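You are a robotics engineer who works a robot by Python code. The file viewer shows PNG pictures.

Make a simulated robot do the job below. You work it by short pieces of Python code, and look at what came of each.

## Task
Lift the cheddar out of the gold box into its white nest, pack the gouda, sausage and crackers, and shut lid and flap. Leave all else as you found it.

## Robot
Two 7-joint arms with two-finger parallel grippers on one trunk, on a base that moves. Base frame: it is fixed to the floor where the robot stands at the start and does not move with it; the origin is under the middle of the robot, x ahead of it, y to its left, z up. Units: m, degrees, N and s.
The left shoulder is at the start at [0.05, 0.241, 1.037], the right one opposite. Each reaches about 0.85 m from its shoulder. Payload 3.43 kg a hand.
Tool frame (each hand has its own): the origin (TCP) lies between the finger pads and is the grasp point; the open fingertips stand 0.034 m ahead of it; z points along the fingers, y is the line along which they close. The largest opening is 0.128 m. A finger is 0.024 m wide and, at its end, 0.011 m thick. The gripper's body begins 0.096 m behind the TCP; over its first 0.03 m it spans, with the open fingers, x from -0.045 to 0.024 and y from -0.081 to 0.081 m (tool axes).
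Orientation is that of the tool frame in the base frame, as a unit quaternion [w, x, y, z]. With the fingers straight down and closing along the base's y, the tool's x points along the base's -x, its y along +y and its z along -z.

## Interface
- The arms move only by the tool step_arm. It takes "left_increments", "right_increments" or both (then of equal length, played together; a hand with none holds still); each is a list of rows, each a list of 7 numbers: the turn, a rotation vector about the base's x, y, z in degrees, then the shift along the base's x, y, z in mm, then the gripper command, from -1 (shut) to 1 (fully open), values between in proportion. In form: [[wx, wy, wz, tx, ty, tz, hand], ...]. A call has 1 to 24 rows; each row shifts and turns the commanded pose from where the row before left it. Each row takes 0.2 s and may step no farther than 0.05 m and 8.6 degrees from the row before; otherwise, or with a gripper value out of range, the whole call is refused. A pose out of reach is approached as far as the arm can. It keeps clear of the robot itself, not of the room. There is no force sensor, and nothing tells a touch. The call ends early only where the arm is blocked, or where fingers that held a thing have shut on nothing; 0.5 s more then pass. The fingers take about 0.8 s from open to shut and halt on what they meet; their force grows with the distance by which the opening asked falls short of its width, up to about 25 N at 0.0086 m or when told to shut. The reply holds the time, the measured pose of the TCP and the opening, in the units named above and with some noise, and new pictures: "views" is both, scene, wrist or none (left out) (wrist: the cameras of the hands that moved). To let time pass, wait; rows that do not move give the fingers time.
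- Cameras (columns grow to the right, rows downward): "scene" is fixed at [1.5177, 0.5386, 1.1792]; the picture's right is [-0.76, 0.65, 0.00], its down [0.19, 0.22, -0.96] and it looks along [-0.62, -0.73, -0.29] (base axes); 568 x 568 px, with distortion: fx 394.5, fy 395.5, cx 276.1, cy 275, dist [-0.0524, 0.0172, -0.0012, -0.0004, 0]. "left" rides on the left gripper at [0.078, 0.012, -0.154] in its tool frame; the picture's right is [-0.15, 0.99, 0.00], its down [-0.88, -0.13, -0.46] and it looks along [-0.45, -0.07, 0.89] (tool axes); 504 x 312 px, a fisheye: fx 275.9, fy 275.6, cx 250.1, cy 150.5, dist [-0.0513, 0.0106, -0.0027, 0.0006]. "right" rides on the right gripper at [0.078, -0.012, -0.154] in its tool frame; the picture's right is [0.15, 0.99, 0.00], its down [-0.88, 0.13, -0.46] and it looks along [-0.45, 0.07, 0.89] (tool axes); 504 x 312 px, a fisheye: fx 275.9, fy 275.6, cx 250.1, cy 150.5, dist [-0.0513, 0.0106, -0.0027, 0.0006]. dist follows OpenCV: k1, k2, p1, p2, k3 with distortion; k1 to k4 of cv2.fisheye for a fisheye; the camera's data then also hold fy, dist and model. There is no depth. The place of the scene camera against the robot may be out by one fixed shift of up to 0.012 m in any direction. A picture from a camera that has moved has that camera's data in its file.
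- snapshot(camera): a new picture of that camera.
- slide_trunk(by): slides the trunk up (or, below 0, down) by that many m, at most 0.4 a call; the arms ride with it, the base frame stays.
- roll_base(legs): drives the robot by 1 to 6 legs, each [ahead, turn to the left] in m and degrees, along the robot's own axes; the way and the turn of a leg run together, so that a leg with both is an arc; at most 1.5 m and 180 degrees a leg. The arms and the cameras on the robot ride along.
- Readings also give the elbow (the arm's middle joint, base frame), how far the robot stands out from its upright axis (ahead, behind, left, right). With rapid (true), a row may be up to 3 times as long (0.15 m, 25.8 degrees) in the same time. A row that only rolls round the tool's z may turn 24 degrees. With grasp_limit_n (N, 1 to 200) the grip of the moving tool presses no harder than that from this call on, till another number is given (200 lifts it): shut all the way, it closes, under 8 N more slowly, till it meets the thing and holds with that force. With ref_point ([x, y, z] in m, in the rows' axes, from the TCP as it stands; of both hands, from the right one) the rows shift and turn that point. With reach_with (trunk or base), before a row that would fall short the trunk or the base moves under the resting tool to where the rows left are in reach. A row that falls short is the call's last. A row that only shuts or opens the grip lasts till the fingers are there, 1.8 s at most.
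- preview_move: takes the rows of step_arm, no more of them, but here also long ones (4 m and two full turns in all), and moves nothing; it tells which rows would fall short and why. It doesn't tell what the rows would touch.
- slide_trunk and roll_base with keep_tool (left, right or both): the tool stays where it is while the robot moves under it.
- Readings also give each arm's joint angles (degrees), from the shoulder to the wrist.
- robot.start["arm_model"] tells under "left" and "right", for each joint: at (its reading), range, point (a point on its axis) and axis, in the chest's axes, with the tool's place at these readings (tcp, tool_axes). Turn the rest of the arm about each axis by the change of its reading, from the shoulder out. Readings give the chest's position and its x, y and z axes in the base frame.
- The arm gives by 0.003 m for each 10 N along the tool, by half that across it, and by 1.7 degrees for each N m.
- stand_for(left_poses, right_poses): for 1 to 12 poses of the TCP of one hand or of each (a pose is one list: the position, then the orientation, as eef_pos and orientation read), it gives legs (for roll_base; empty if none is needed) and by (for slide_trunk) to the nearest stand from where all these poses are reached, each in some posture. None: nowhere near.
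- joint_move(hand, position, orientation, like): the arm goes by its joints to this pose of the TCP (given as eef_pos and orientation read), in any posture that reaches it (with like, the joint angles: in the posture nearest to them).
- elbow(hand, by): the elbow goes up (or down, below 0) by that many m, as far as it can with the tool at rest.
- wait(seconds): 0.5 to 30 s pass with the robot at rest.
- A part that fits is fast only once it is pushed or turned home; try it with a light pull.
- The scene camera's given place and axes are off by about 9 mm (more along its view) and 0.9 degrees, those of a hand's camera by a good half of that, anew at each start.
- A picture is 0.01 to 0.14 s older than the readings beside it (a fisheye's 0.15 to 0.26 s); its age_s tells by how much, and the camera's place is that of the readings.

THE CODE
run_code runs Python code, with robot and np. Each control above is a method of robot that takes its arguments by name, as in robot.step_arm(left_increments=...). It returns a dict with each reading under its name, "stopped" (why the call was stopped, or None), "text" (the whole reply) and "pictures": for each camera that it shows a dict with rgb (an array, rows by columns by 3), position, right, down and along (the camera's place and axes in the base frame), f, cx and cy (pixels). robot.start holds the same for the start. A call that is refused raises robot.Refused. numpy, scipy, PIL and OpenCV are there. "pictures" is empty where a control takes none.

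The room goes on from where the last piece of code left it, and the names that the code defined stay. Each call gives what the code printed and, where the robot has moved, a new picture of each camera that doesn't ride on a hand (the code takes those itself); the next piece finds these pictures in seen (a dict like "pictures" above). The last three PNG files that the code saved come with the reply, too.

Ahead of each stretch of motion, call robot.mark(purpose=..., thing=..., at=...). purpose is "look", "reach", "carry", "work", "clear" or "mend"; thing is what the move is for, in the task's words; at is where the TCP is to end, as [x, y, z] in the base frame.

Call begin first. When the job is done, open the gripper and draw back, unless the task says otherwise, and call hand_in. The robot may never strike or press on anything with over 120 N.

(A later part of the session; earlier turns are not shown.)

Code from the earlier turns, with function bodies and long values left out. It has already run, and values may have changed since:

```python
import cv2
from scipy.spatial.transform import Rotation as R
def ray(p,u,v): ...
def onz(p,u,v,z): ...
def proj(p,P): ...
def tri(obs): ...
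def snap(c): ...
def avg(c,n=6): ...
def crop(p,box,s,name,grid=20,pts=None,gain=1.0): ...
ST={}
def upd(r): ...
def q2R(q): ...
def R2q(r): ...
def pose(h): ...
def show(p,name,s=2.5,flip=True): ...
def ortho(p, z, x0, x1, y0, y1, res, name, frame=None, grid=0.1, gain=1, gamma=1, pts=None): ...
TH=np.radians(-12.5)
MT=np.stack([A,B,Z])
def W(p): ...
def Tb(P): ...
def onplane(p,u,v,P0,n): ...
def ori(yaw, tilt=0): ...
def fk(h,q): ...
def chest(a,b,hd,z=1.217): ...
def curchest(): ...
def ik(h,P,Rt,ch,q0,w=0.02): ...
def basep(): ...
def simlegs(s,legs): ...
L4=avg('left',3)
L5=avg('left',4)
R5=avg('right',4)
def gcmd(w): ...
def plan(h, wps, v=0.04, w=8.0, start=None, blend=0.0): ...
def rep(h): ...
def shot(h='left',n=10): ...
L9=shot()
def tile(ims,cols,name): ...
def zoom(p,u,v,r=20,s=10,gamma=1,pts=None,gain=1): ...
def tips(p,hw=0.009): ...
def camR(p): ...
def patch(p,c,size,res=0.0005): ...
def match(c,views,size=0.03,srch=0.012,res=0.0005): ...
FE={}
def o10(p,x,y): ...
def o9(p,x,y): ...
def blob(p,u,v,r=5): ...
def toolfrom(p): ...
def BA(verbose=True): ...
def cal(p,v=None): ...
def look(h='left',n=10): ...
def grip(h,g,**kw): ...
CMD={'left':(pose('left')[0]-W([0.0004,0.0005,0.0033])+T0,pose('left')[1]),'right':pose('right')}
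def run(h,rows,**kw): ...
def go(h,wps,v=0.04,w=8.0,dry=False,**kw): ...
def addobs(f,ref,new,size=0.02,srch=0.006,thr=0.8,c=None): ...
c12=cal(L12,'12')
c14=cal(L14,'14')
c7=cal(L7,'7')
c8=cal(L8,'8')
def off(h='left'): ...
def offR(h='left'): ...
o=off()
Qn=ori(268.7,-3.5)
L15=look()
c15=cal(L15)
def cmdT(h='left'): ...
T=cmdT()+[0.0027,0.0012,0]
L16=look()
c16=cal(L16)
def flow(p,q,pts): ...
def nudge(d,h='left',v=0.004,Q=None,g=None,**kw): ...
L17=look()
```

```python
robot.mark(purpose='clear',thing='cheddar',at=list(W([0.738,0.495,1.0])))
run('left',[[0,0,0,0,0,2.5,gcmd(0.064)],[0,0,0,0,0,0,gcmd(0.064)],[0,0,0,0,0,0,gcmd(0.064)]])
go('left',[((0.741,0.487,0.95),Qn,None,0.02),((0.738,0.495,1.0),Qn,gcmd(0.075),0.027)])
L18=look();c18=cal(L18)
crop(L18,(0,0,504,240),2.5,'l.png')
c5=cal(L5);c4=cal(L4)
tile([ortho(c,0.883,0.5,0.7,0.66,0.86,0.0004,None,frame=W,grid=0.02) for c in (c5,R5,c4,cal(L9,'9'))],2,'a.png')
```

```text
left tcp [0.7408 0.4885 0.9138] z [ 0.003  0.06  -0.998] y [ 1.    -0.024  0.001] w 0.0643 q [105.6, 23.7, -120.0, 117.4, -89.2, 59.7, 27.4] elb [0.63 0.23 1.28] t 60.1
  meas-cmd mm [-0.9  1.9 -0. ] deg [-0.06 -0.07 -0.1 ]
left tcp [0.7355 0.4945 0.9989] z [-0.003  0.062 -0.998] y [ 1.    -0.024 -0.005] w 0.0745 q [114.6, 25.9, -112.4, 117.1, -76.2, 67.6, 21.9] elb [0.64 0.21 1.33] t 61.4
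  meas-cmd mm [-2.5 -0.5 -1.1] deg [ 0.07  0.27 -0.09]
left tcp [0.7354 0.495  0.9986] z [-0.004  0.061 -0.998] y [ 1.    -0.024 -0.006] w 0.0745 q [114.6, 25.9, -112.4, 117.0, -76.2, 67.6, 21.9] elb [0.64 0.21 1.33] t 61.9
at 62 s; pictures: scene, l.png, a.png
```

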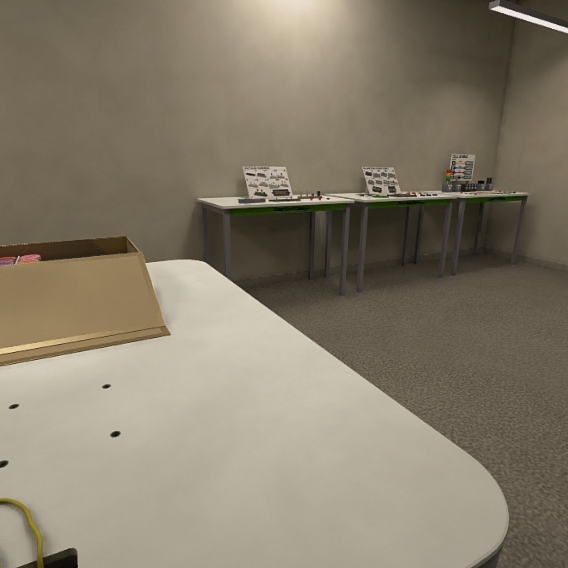

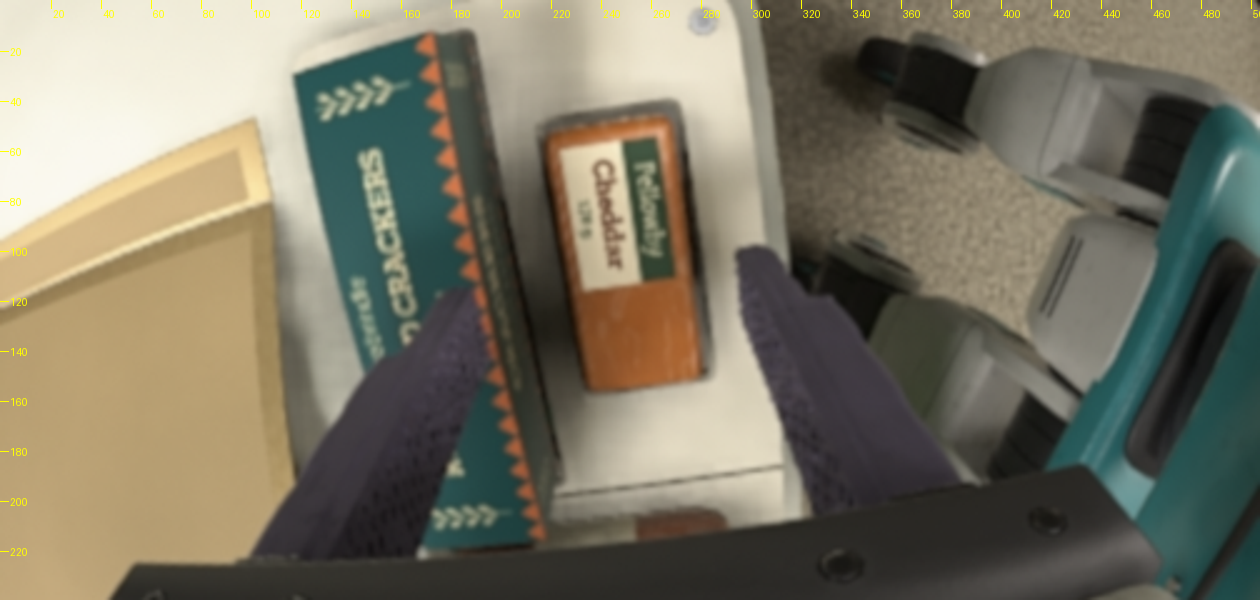

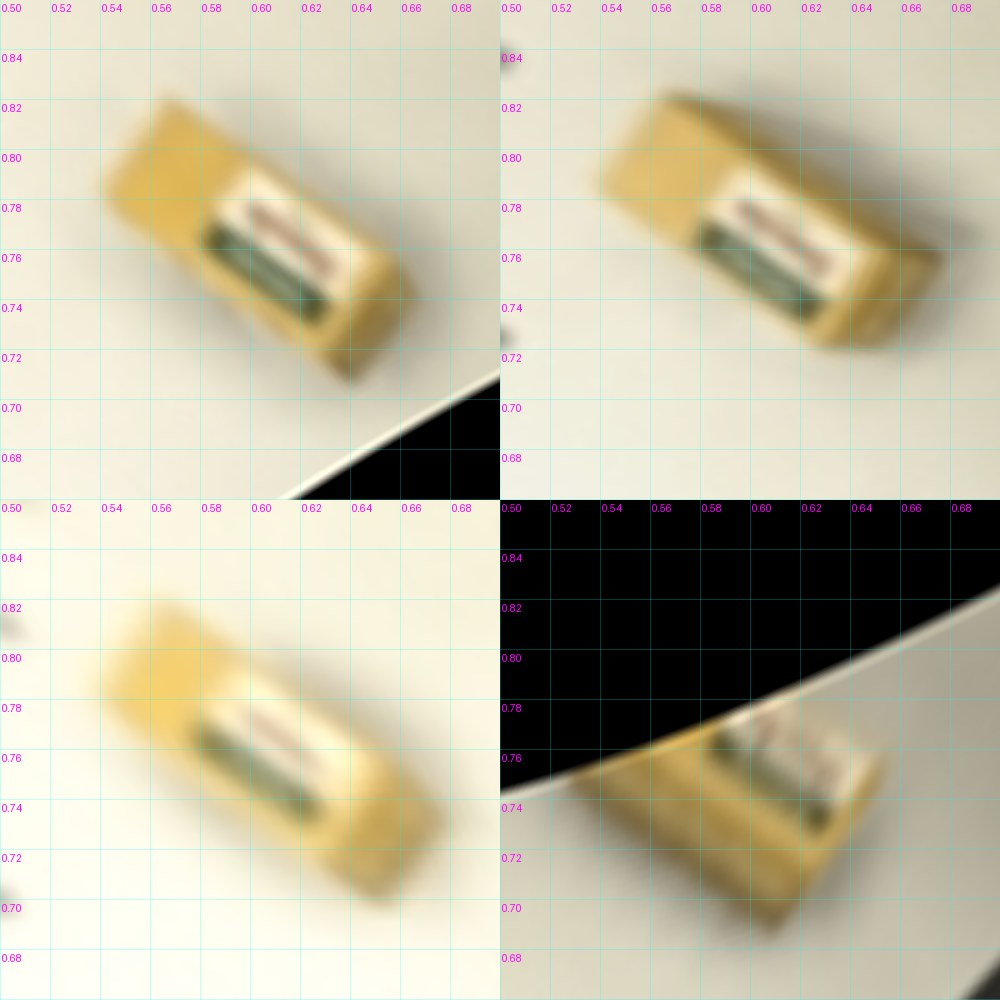

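```python
q0=np.array(ST['left_joint angles'])
for t in (-12,-14,-16,-18,-20):
    Q=ori(325,t);tip=W([0.600,0.7697,0.875]);P=tip-Q.apply([0,0,0.034])
    q,e,er,el=ik('left',P,Q,curchest(),q0);q2=ik('left',P+[0,0,0.1],Q,curchest(),q0)
    print(t,Tb(P),q.round(),round(e,4),q2[0].round(),round(q2[1],4))
print(Tb(pose('right')[0]))
go('left',[((0.69,0.6,1.02),ori(292,-8),None),((0.607,0.765,0.985),ori(325,-16),None)],dry=True)
go('left',[((0.69,0.6,1.02),ori(292,-8),None),((0.607,0.765,0.985),ori(325,-16),None),((0.607,0.765,0.907),ori(325,-16),None)],dry=True)
```

```text
-12 [0.6058 0.7656 0.9083] [  81.  -23.  -90.   21. -104.   72.   39.] 0.0077 [ 93. -23. -90.  22. -96.  80.  39.] 0.0058
-14 [0.6067 0.765  0.908 ] [  81.  -23.  -90.   22. -106.   71.   41.] 0.0045 [ 92. -23. -90.  23. -97.  80.  40.] 0.0026
-16 [0.6077 0.7643 0.9077] [  81.  -23.  -90.   23. -107.   71.   42.] 0.0014 [ 93. -22. -91.  26. -98.  79.  42.] 0.0001
-18 [0.6086 0.7637 0.9073] [  81.  -21.  -92.   28. -108.   70.   46.] 0.0001 [ 93. -19. -92.  33. -99.  78.  47.] 0.0001
-20 [0.6095 0.763  0.9069] [  81.  -18.  -93.   35. -110.   69.   51.] 0.0001 [  93.  -16.  -92.   39. -101.   77.   51.] 0.0
[0.713  0.8538 1.3559]
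8 rows; PREVIEW: left hand would fall short: row 8 (row 8: the arm would meet the robot's body; short by 0.017 m and 3.0 degrees; no clear posture reaches the last pose from here; it does with the base 0.1 m ahead and 0.0 to the left; it does with the tool turned by [11.0, 10.0, 0.0] degrees about the base axes; with reach_with the robot looks for a place from which the rows are in reach)
10 rows; PREVIEW: left hand would fall short: row 8 (row 8: the arm would meet the robot's body; short by 0.017 m and 3.0 degrees; no clear posture reaches the last pose from here; it does with the base 0.1 m ahead and 0.0 to the left; it does with the tool turned by [11.0, 10.0, 0.0] degrees about the base axes; with reach_with the robot looks for a place from which the rows are in reach)
at 62 s; pictures: scene
```

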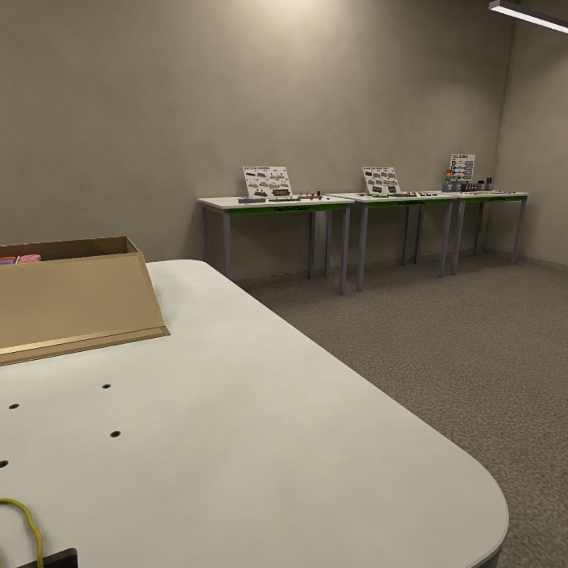

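```python
for t in (-22,-24,-26,-28,-30,-33):
    Q=ori(325,t);low=W([0.598+0.004*0.82,0.771-0.004*0.57,0.871]);P=Tb(low-Q.apply([-0.0115,0,0.034]))
    print(t,P,end=' ')
    go('left',[((0.69,0.6,1.02),ori(292,-12),None),(P+[0,0,0.08],Q,None),(P,Q,None,0.02)],dry=True)
```

```text
-22 [0.603  0.7675 0.9068] 13 rows; PREVIEW: left hand would fall short: row 12, 13 (row 12: the arm would meet the robot's body; short by 0.007 m and 0.0 degrees; the last pose is in reach with the trunk moved by -0.05 m; with reach_with the robot looks for a place from which the rows are in reach)
-24 [0.604  0.7668 0.9067] 13 rows; PREVIEW: every row is in reach
-26 [0.605  0.7661 0.9066] 13 rows; PREVIEW: every row is in reach
-28 [0.606  0.7654 0.9064] 13 rows; PREVIEW: every row is in reach
-30 [0.607  0.7647 0.9062] 13 rows; PREVIEW: every row is in reach
-33 [0.6085 0.7636 0.9058] 13 rows; PREVIEW: every row is in reach
at 62 s; pictures: scene
```

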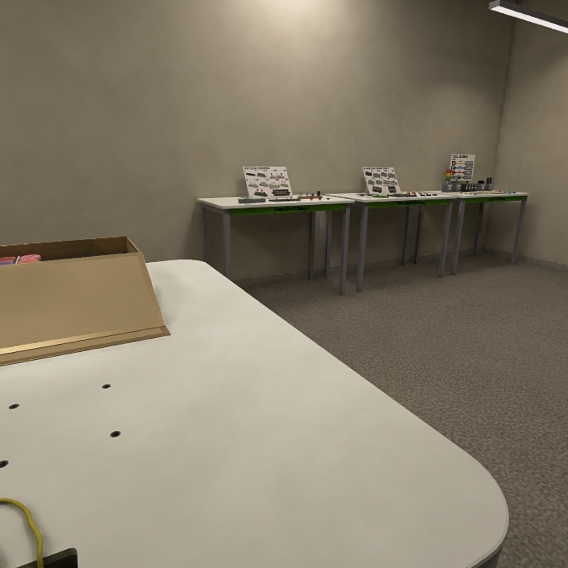

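```python
Qg=ori(325,-25)
robot.mark(purpose='reach',thing='gouda',at=list(W([0.6045,0.7665,0.907])))
go('left',[((0.69,0.6,1.015),ori(292,-12),None),((0.612,0.752,0.985),ori(322,-24),None,0.035),((0.6045,0.7665,0.955),Qg,gcmd(0.07),0.02)])
L19=look();c19=cal(L19)
crop(L19,(0,0,504,240),2.5,'l.png')
def rotframe(c,deg):
    Rm=R.from_euler('z',deg,degrees=True)
    return lambda P: W(Rm.apply(P)+np.array([c[0],c[1],0]))
ortho(c19,0.880,-0.08,0.08,-0.06,0.06,0.00015,'a.png',frame=rotframe((0.598,0.771),-35),grid=0.01)
```

```text
left tcp [0.6022 0.7683 0.9547] z [-0.346  0.239 -0.907] y [ 0.576  0.817 -0.005] w 0.0695 q [96.3, -17.5, -118.0, 43.3, -85.2, 59.8, 57.6] elb [0.73 0.42 1.24] t 64.5
  meas-cmd mm [-2.3  1.8 -0.3] deg [-0.28  0.06 -0.16]
left tcp [0.6019 0.7682 0.955 ] z [-0.348  0.241 -0.906] y [ 0.576  0.817 -0.004] w 0.0695 q [96.4, -17.4, -118.1, 43.5, -85.3, 59.7, 57.8] elb [0.73 0.42 1.24] t 65.0
at 65 s; pictures: scene, l.png, a.png
```

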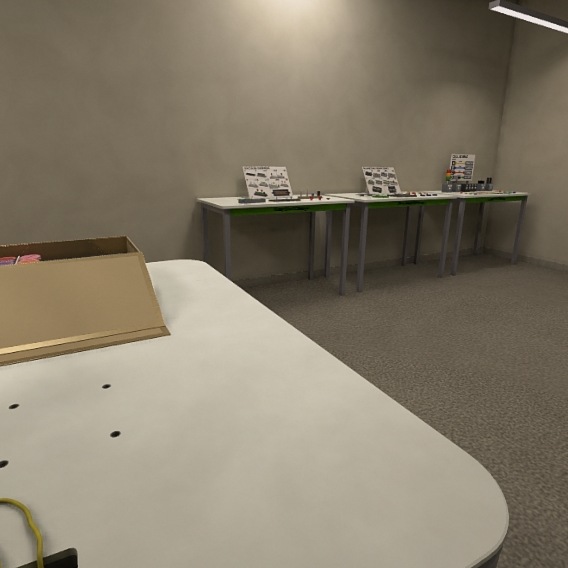

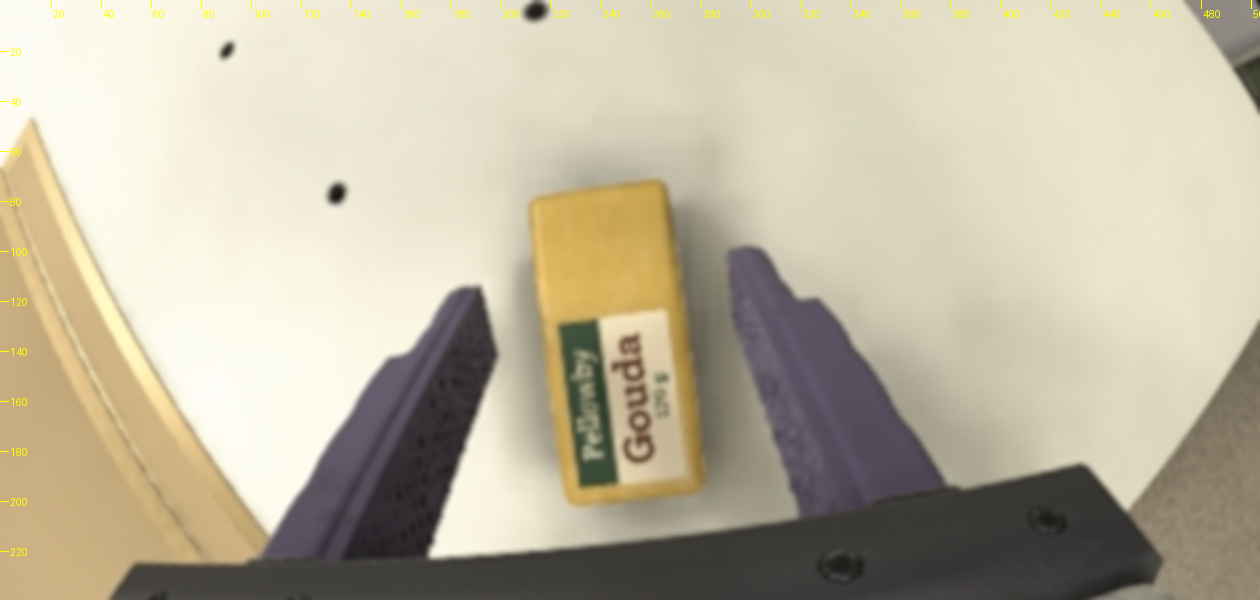

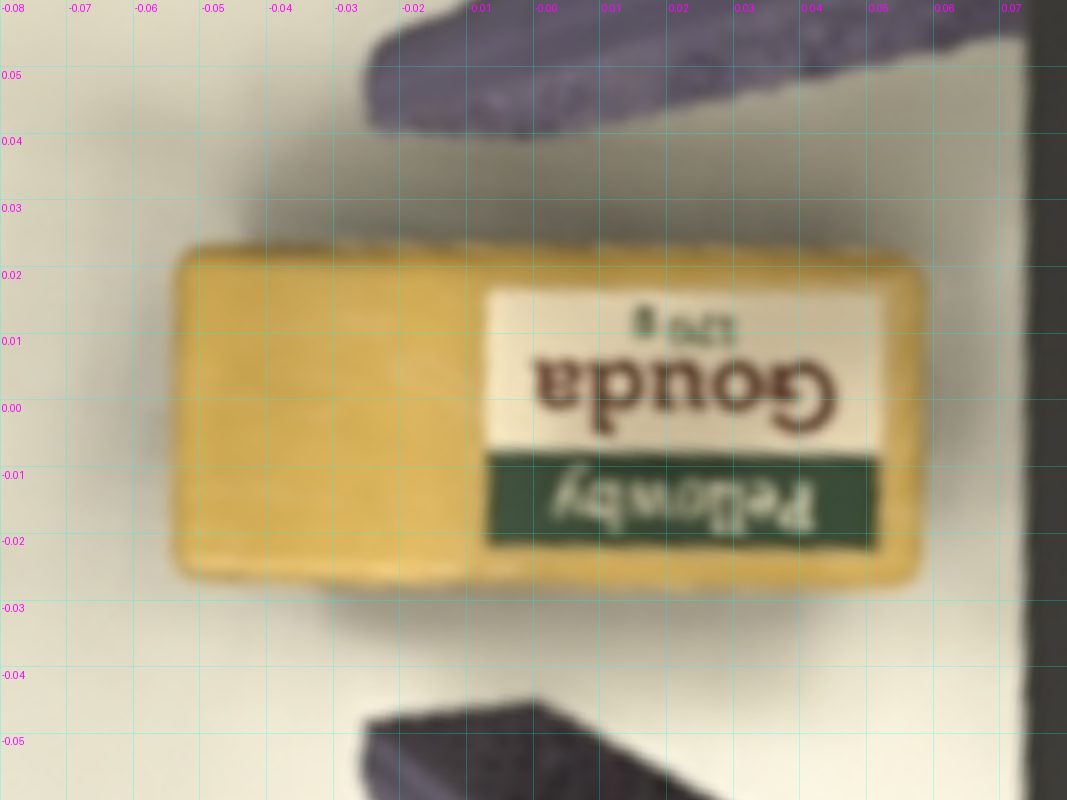

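```python
Fg=rotframe((0.598,0.771),-35);Qg=ori(324.6,-25)
P=Tb(Fg(np.array([0.0024+0.003,-0.0023,0.8715]))-Qg.apply([-0.0115,0,0.034]));o=MT@(c19['tcp']-CMD['left'][0]);print(P,o)
go('left',[(P-o+[0,0,0.018],Qg,None,0.016),(P-o,Qg,None,0.009)])
grip('left',-1,grasp_limit_n=20)
L20=look();c20=cal(L20)
ortho(c20,0.880,-0.08,0.08,-0.06,0.06,0.00015,'a.png',frame=Fg,grid=0.01)
ortho(c12,0.9176,0.24,0.40,0.10,0.21,0.00015,'b.png',frame=W,grid=0.01,gamma=0.5)
print(Tb(c20['tcp']))
```

```text
[0.6043 0.7637 0.9072] [-0.0018  0.0017 -0.0002]
left tcp [0.6048 0.7638 0.9063] z [-0.35   0.24  -0.906] y [ 0.578  0.816 -0.007] w 0.0695 q [90.4, -17.2, -118.3, 43.3, -91.3, 56.9, 60.3] elb [0.73 0.42 1.21] t 66.3
  meas-cmd mm [-1.3  1.8 -1.1] deg [-0.26  0.31  0.11]
left tcp [0.6061 0.7629 0.9058] z [-0.349  0.241 -0.906] y [ 0.581  0.814 -0.008] w 0.0506 q [90.5, -16.9, -118.4, 43.9, -91.5, 56.8, 60.3] elb [0.73 0.42 1.21] t 67.5
  meas-cmd mm [-0.1  0.8 -1.6] deg [-0.3   0.34 -0.14]
left tcp [0.6062 0.7629 0.9058] z [-0.349  0.241 -0.906] y [ 0.581  0.814 -0.008] w 0.0504 q [90.6, -16.9, -118.4, 44.0, -91.4, 56.8, 60.3] elb [0.73 0.42 1.21] t 68.0
[0.6061 0.7629 0.9057]
at 68 s; pictures: scene, a.png, b.png
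```

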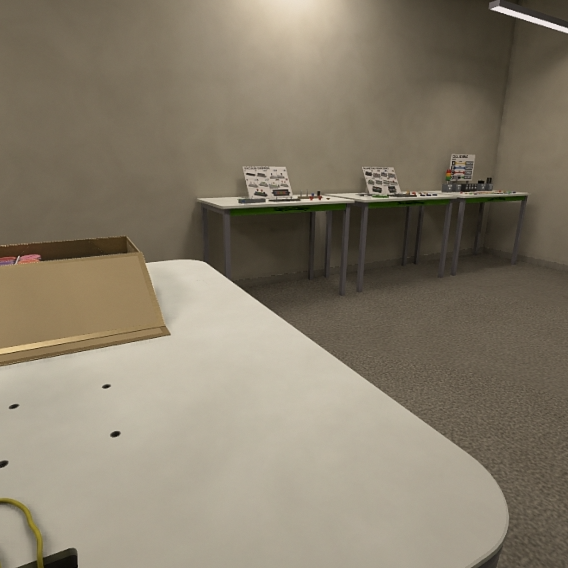

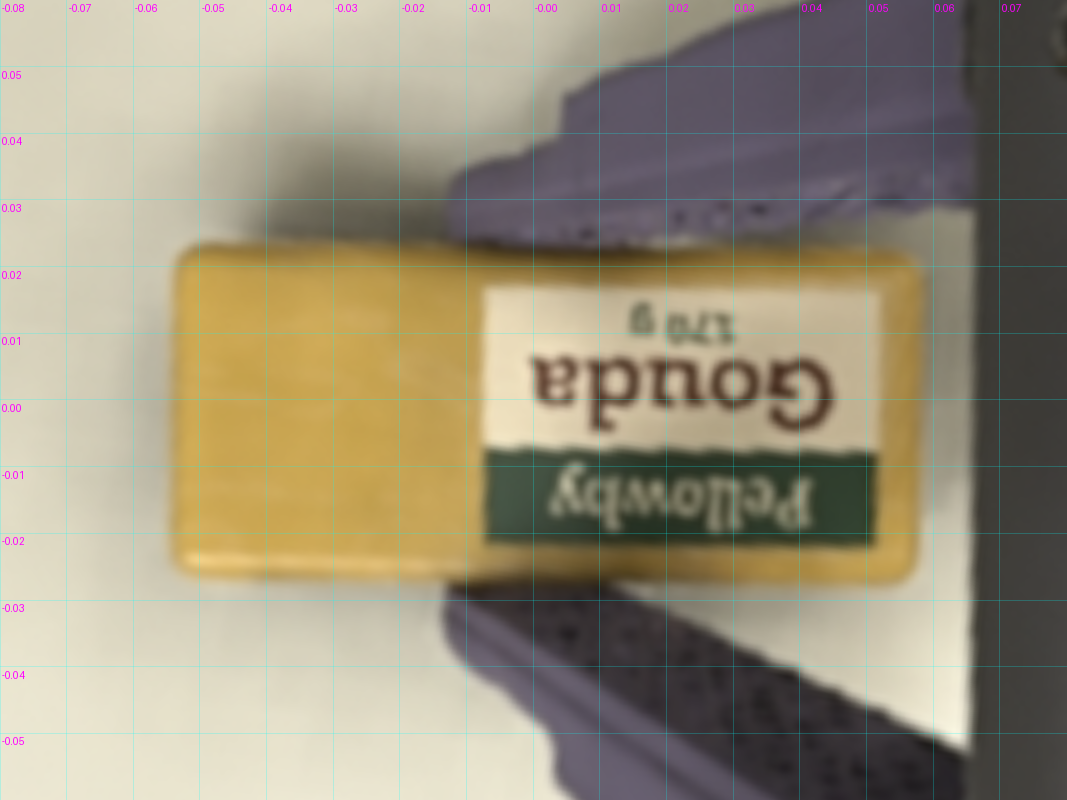

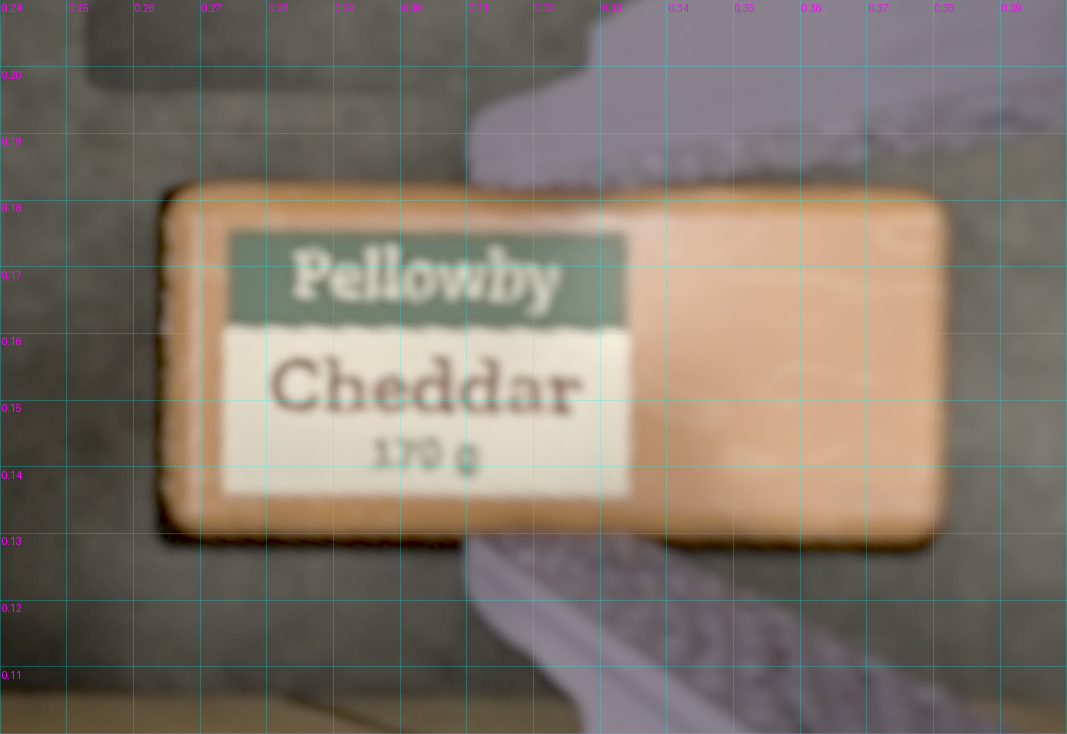

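```python
def hold(c,centreW,yawT):
    Ro=R.from_euler('z',yawT+np.degrees(TH),degrees=True)
    return c['Q'].inv().apply(centreW-c['tcp']),c['Q'].inv()*Ro
def tcpfor(H,centreT,yawT):
    Q=R.from_euler('z',yawT+np.degrees(TH),degrees=True)*H[1].inv();return Tb(W(centreT)-Q.apply(H[0])),Q
def objat(H,c):
    return Tb(c['tcp']+c['Q'].apply(H[0])),(R.from_matrix(MT)*c['Q']*H[1]).as_euler('xyz',degrees=True).round(2)
HG=hold(c20,Fg(np.array([0.0023,-0.002,0.880])),-35.55)
P,Qp=tcpfor(HG,(0.322,0.1545,0.93),-0.6);print(P)
robot.mark(purpose='carry',thing='gouda',at=list(W(P)))
s=cmdT()
go('left',[(s+[0,0,0.012],Qg,None,0.006),(s+[-0.002,-0.01,0.05],Qg,None,0.02),((0.55,0.62,1.02),ori(335,-25),None,0.035),((0.46,0.39,1.05),ori(350,-25),None,0.037),((0.395,0.235,1.045),Qp,None,0.034)])
L21=look();c21=cal(L21);print(flow(L20,L21,[[236,140],[250,180]]))
crop(L21,(0,0,504,240),2.5,'l.png',gain=1.3)
ortho(c21,0.9176,0.21,0.48,0.09,0.35,0.00025,'a.png',frame=W,grid=0.01,gamma=0.55)
```

```text
[0.331  0.1545 0.9557]
left tcp [0.3927 0.2344 1.0469] z [-0.425 -0.008 -0.905] y [ 0.011  1.    -0.014] w 0.0504 q [120.3, 65.5, -121.9, 93.9, -99.4, 71.3, 56.6] elb [0.69 0.01 1.28] t 73.0
  meas-cmd mm [-2.3 -0.6  1.9] deg [-0.37  0.01 -0.01]
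left tcp [0.3927 0.2344 1.047 ] z [-0.425 -0.008 -0.905] y [ 0.011  1.    -0.014] w 0.0504 q [120.3, 65.5, -121.9, 93.9, -99.4, 71.3, 56.6] elb [0.69 0.01 1.28] t 73.5
[[  21.84 -172.74]
 [  -0.08    0.  ]]
at 74 s; pictures: scene, l.png, a.png
```

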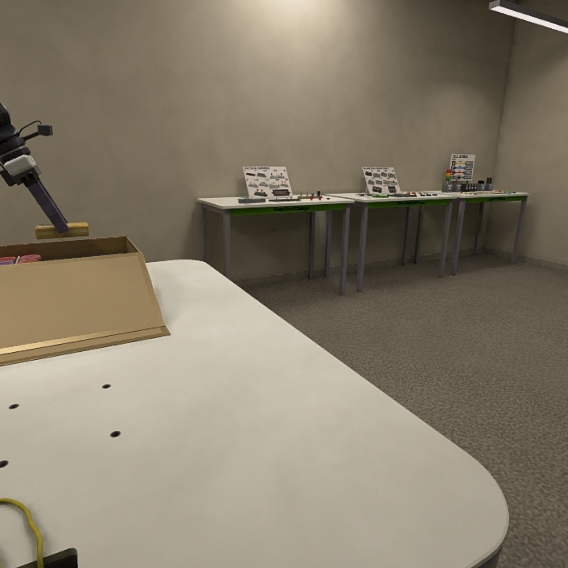

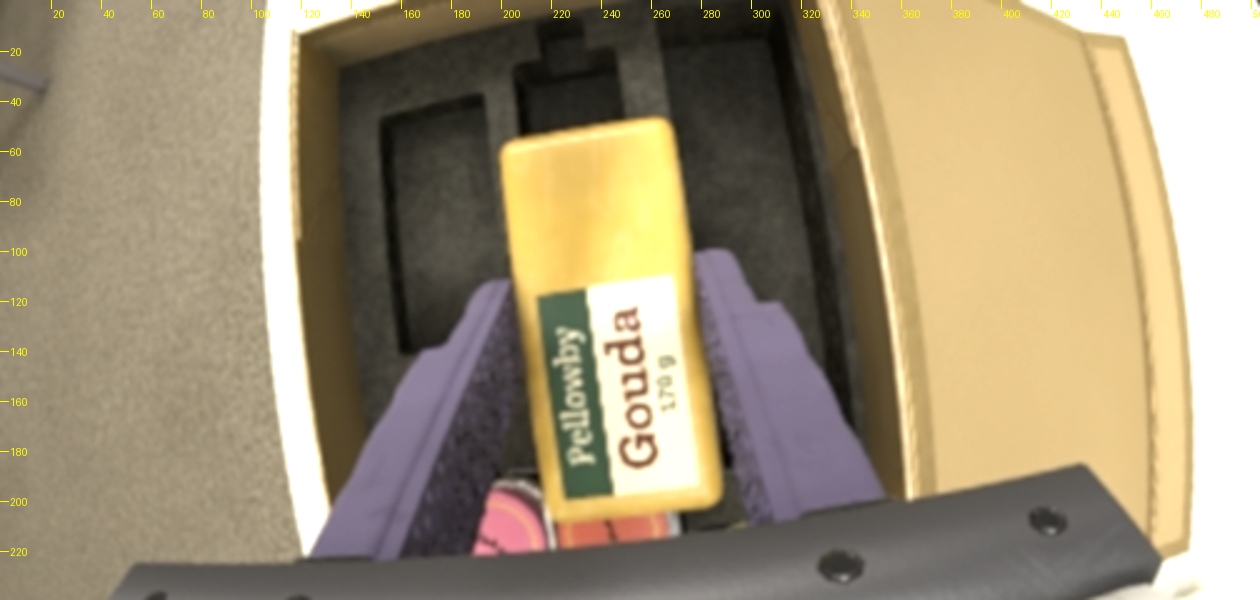

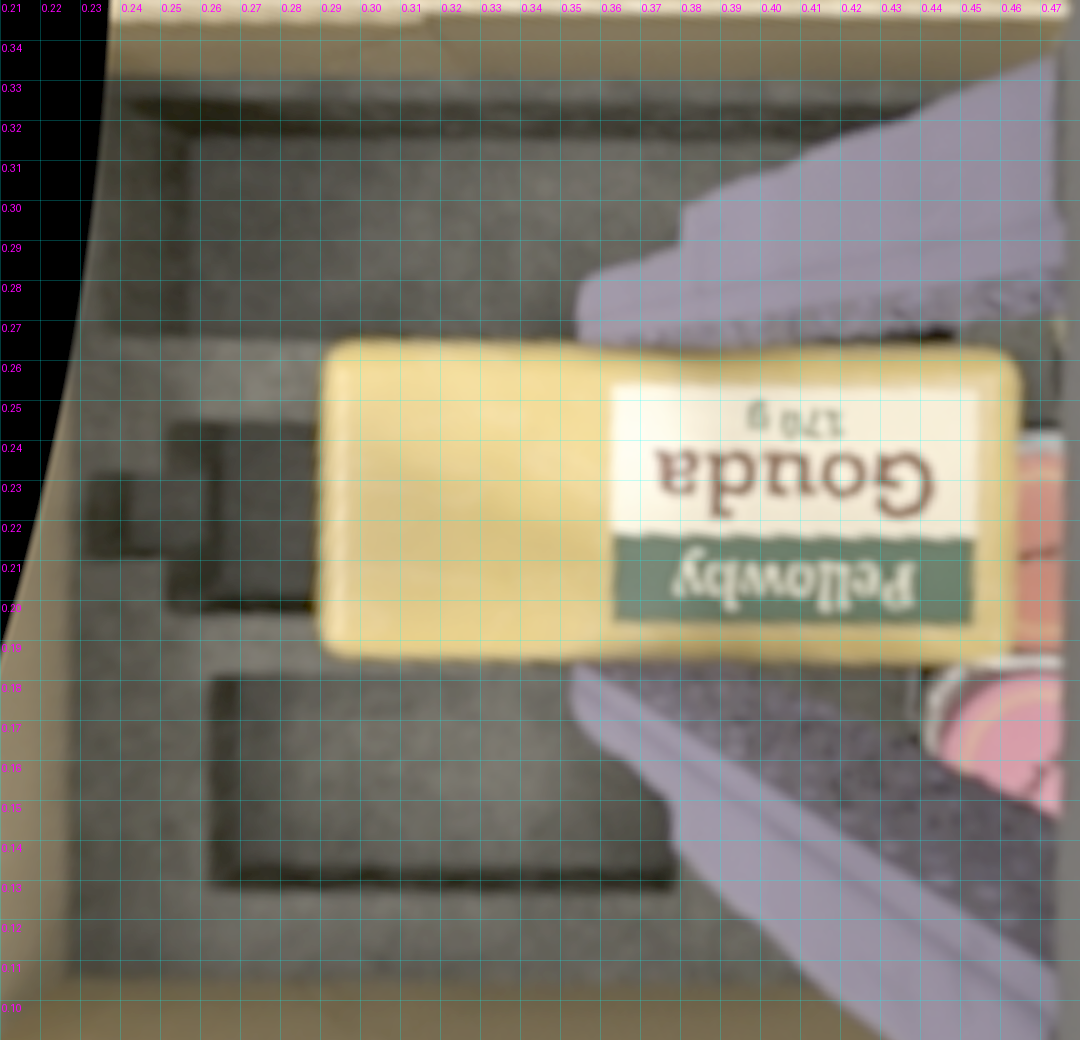

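```python
P,Qp=tcpfor(HG,(0.3212,0.1544,0.948),-0.5);o=np.array([-0.001,0.0005,0.001])
go('left',[(P-o+[0.012,0.018,0.058],Qp,None,0.03),(P-o+[0,0,0.035],Qp,None,0.018),(P-o,Qp,None,0.012)])
L22=look();c22=cal(L22);print(objat(HG,c22))
def rect(H,c,L,Wd,dz):
    Ro=c['Q']*H[1];C=c['tcp']+c['Q'].apply(H[0]);return [Tb(C+Ro.apply([sx*L/2,sy*Wd/2,dz])) for sx in(-1,1) for sy in(-1,1)]
pts=rect(HG,c22,0.1125,0.0508,-0.022);print(np.array(pts))
ortho(c22,0.9176,0.21,0.48,0.09,0.35,0.00025,'a.png',frame=W,grid=0.01,gamma=0.55,pts=[p[:2] for p in pts])
```

```text
left tcp [0.3307 0.1543 0.971 ] z [-0.425 -0.008 -0.905] y [ 0.011  1.    -0.014] w 0.0504 q [109.6, 66.6, -124.4, 76.0, -95.4, 56.6, 40.3] elb [0.68 0.01 1.25] t 75.6
  meas-cmd mm [-0.5  0.4 -1.7] deg [-0.37  0.01 -0.11]
left tcp [0.3307 0.1546 0.9712] z [-0.425 -0.008 -0.905] y [ 0.011  1.    -0.014] w 0.0504 q [109.6, 66.6, -124.3, 75.9, -95.3, 56.6, 40.3] elb [0.68 0.01 1.25] t 76.1
(array([0.3209, 0.1546, 0.9451]), array([-0.3 ,  0.  , -0.66]))
[[0.2644 0.1297 0.9233]
 [0.265  0.1805 0.923 ]
 [0.3769 0.1284 0.9233]
 [0.3774 0.1792 0.923 ]]
at 76 s; pictures: scene, a.png
```

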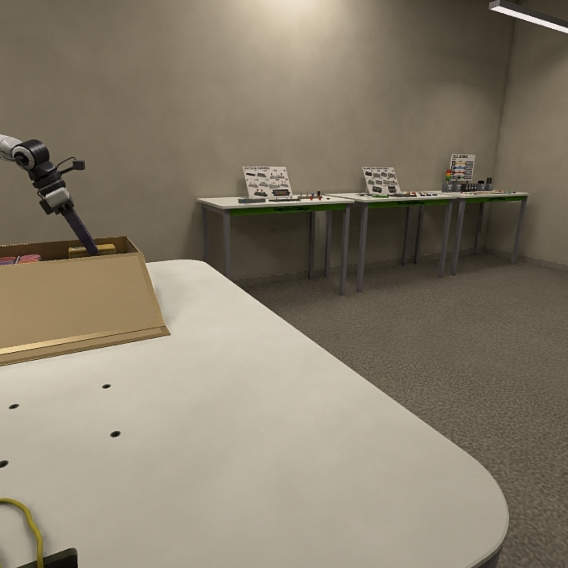

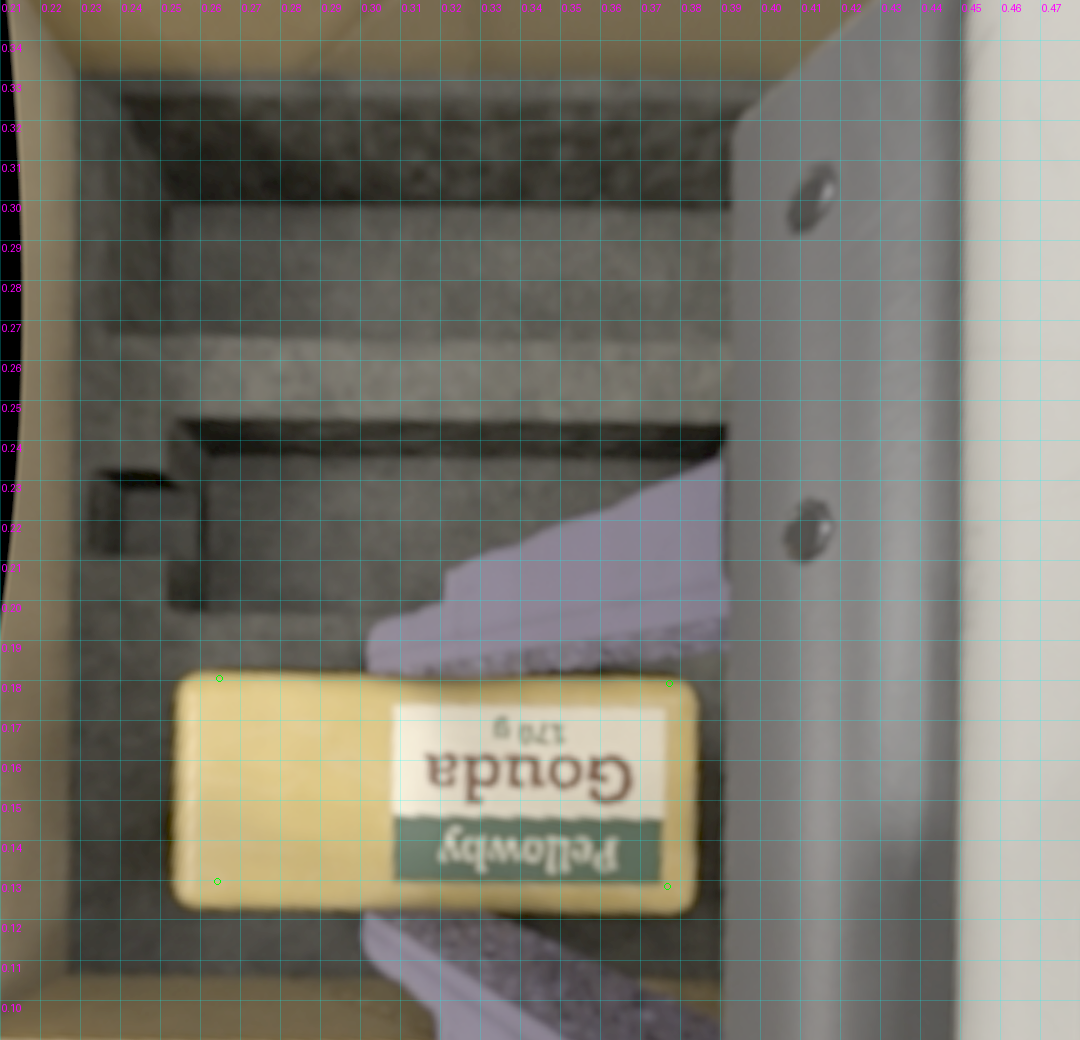

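```python
nudge([0,0.0002,-0.009],v=0.003)
if off()[2]<0.0012: nudge([0,0,-0.007],v=0.0035)
L23=look();c23=cal(L23);print(objat(HG,c23),flow(L22,L23,[[236,140],[250,180]]))
ortho(c23,0.9176,0.21,0.48,0.09,0.35,0.00025,'a.png',frame=W,grid=0.01,gamma=0.55)
```

```text
left tcp [0.3304 0.1544 0.9631] z [-0.425 -0.008 -0.905] y [ 0.011  1.    -0.014] w 0.0504 q [108.5, 66.5, -124.4, 75.8, -95.6, 55.5, 40.7] elb [0.69 0.01 1.25] t 77.1
  meas-cmd mm [-0.8  0.3 -0.6] deg [-0.37  0.03 -0.12]
left tcp [0.3317 0.1545 0.9559] z [-0.423 -0.006 -0.906] y [ 0.011  1.    -0.012] w 0.0504 q [107.6, 66.5, -124.5, 75.8, -95.7, 54.6, 41.0] elb [0.68 0.01 1.25] t 78.0
  meas-cmd mm [ 0.5  0.4 -0.8] deg [-0.25 -0.09 -0.13]
left tcp [0.3317 0.1545 0.9559] z [-0.423 -0.006 -0.906] y [ 0.011  1.    -0.012] w 0.0504 q [107.7, 66.5, -124.5, 75.8, -95.7, 54.6, 41.0] elb [0.68 0.01 1.25] t 78.5
(array([0.3224, 0.1538, 0.9304]), array([-0.31, -0.07, -0.67])) [[ 0.01 -0.  ]
 [ 0.01 -0.02]]
at 79 s; pictures: scene, a.png
```

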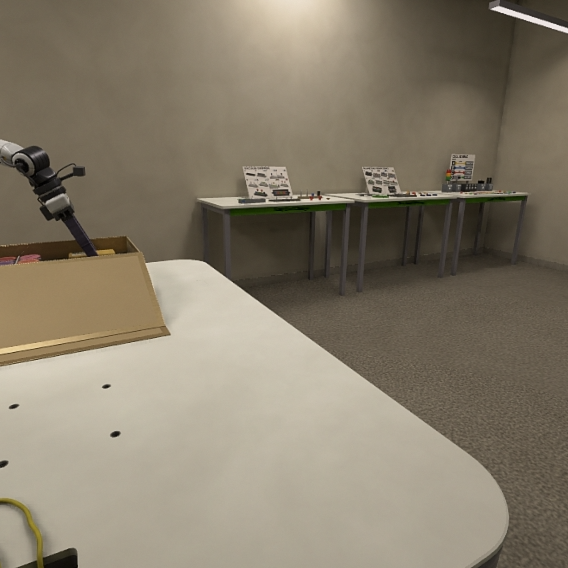

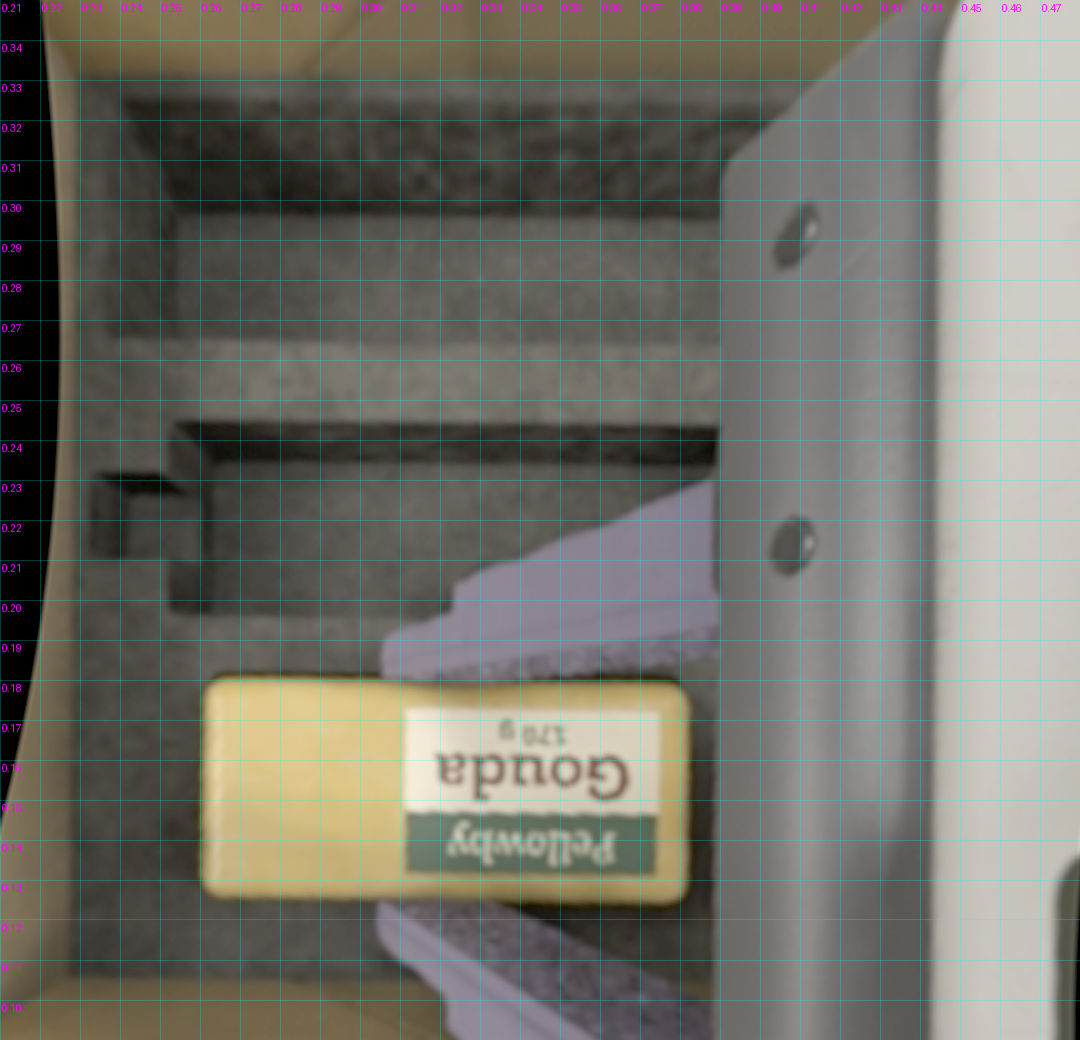

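```python
nudge([0,0,-0.002],v=0.002)
robot.mark(purpose='clear',thing='gouda',at=list(W([0.36,0.2,1.04])))
grip('left',gcmd(0.060))
s=cmdT()
go('left',[(s+[0,0.001,0.02],Qp,None,0.01),(s+[0.005,0.008,0.06],Qp,None,0.022),((0.37,0.19,1.045),ori(360,-18),None,0.03)])
L24=look();c24=cal(L24)
crop(L24,(0,0,504,240),2.5,'l.png',gain=1.3)
ortho(c24,0.9176,0.21,0.48,0.09,0.35,0.00025,'a.png',frame=W,grid=0.01,gamma=0.55)
tile([ortho(c,0.885,0.59,0.82,0.28,0.41,0.00025,None,frame=W,grid=0.01) for c in (c7,c8)],1,'b.png')
o,sc=match((0.345,0.153,0.925),[c24,cal(L23)],0.03);
print('knot',[ (Tb(x),e) for x,e in [tri([(c7,242.5,199),(c8,249.5,147),(c14,233,212.5)])]])
```

```text
left tcp [0.3316 0.1544 0.9558] z [-0.423 -0.004 -0.906] y [ 0.012  1.    -0.01 ] w 0.0504 q [107.5, 66.4, -124.4, 75.7, -95.6, 54.4, 40.9] elb [0.68 0.01 1.25] t 79.1
  meas-cmd mm [0.4 0.3 1.1] deg [-0.14 -0.08 -0.16]
left tcp [0.3305 0.1557 0.9571] z [-0.426 -0.002 -0.905] y [ 0.012  1.    -0.008] w 0.0594 q [107.4, 66.5, -124.3, 75.6, -95.5, 54.2, 40.7] elb [0.68 0.01 1.25] t 79.9
  meas-cmd mm [-0.7  1.6  2.4] deg [-0.04  0.07 -0.19]
left tcp [0.3703 0.1921 1.0435] z [-0.309 -0.006 -0.951] y [-0.002  1.    -0.006] w 0.0596 q [117.0, 65.0, -118.8, 79.9, -90.6, 74.6, 42.4] elb [0.68 0.01 1.28] t 81.8
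  meas-cmd mm [ 0.3  2.1 -1.5] deg [-0.34  0.02  0.12]
left tcp [0.3701 0.1921 1.0431] z [-0.306 -0.004 -0.952] y [ 0.     1.    -0.004] w 0.0596 q [116.9, 64.9, -118.8, 79.8, -90.5, 74.6, 42.3] elb [0.68 0.01 1.28] t 82.3
knot [(array([0.6149, 0.3396, 0.8761]), [array([-0.4,  0.9]), array([ 0.1, -0.4]), array([ 0.8, -0.6])])]
at 82 s; pictures: scene, l.png, a.png, b.png
```

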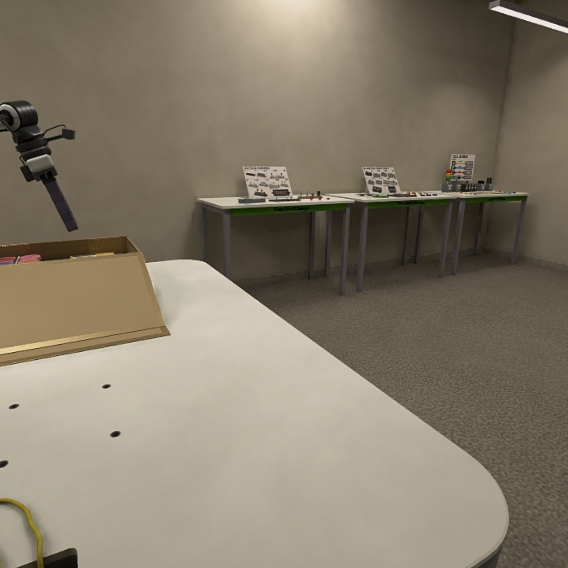

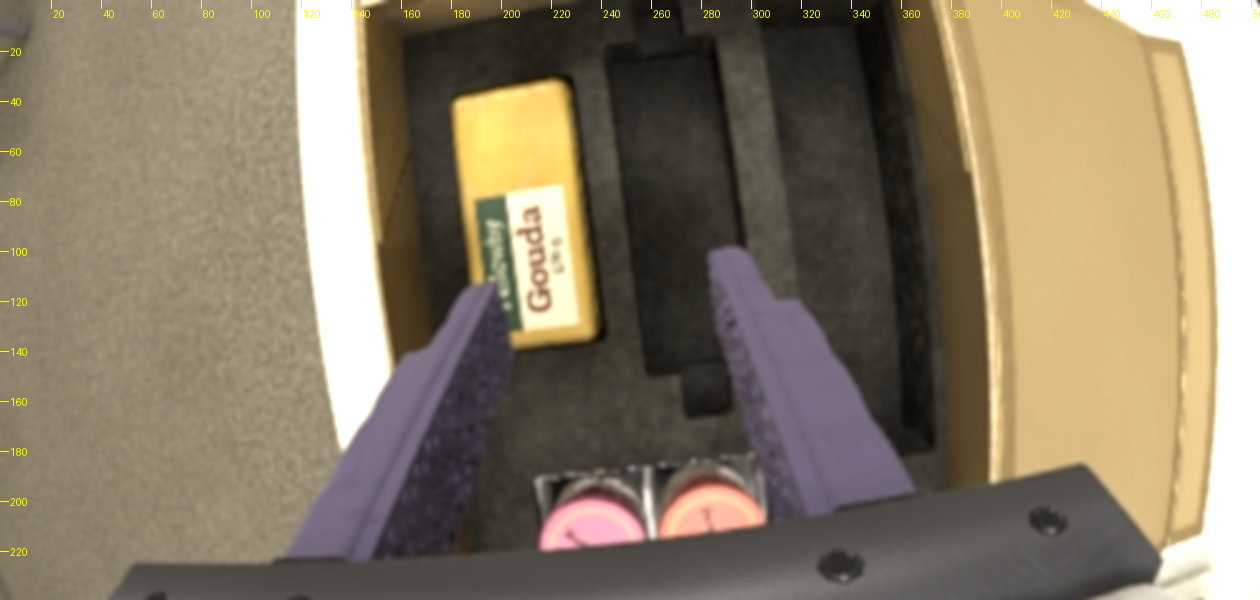

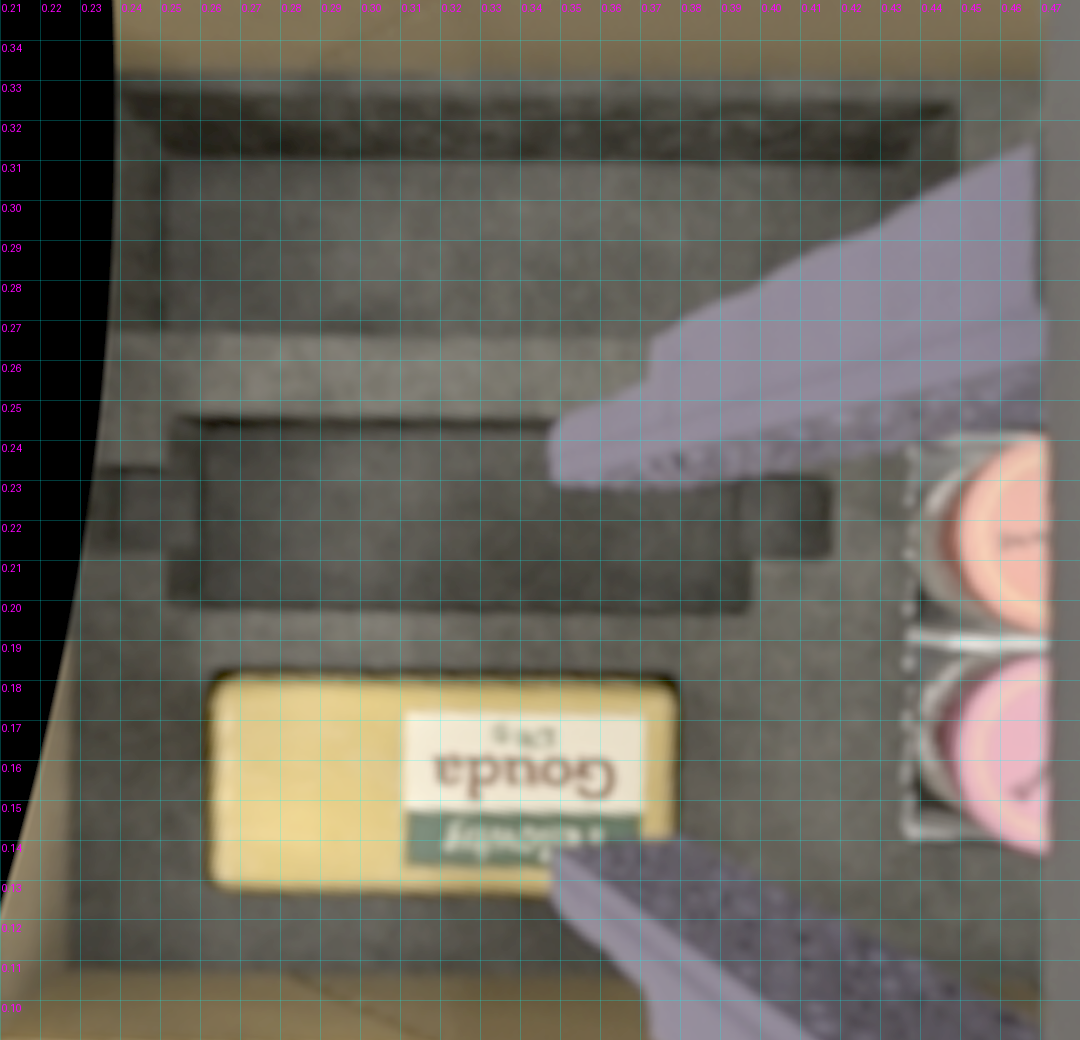

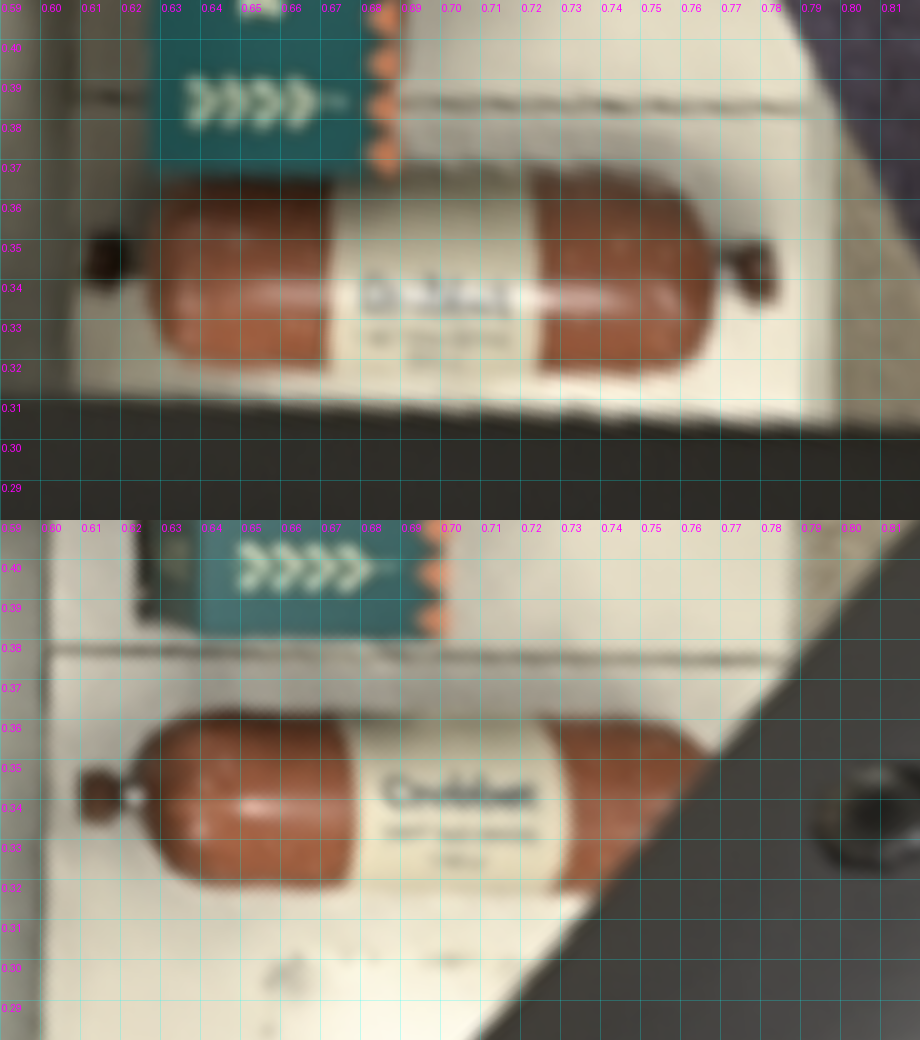

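```python
Qs=ori(358.7,-3.5)
robot.mark(purpose='reach',thing='sausage',at=list(W([0.70,0.3395,0.912])))
go('left',[((0.62,0.31,1.045),ori(359,-6),None),((0.685,0.337,1.02),Qs,None,0.035),((0.699,0.3395,0.965),Qs,None,0.02)])
L25=look();c25=cal(L25)
crop(L25,(0,0,504,240),2.5,'l.png')
ortho(c25,0.881,0.59,0.82,0.27,0.42,0.0002,'a.png',frame=W,grid=0.01)
print(Tb(c25['position']))
```

```text
left tcp [0.6994 0.3392 0.9649] z [-0.06  -0.004 -0.998] y [ 0.026  1.    -0.005] w 0.0596 q [114.0, 55.9, -120.3, 135.5, -91.1, 74.7, 103.7] elb [0.66 0.06 1.28] t 85.2
  meas-cmd mm [ 0.4 -0.3 -0.1] deg [-0.31 -0.07 -0.21]
left tcp [0.6995 0.3392 0.9654] z [-0.06  -0.002 -0.998] y [ 0.026  1.    -0.003] w 0.0596 q [114.0, 56.0, -120.2, 135.6, -91.1, 74.7, 103.6] elb [0.66 0.06 1.28] t 85.7
[0.6401 0.3562 1.1188]
at 86 s; pictures: scene, l.png, a.png
```

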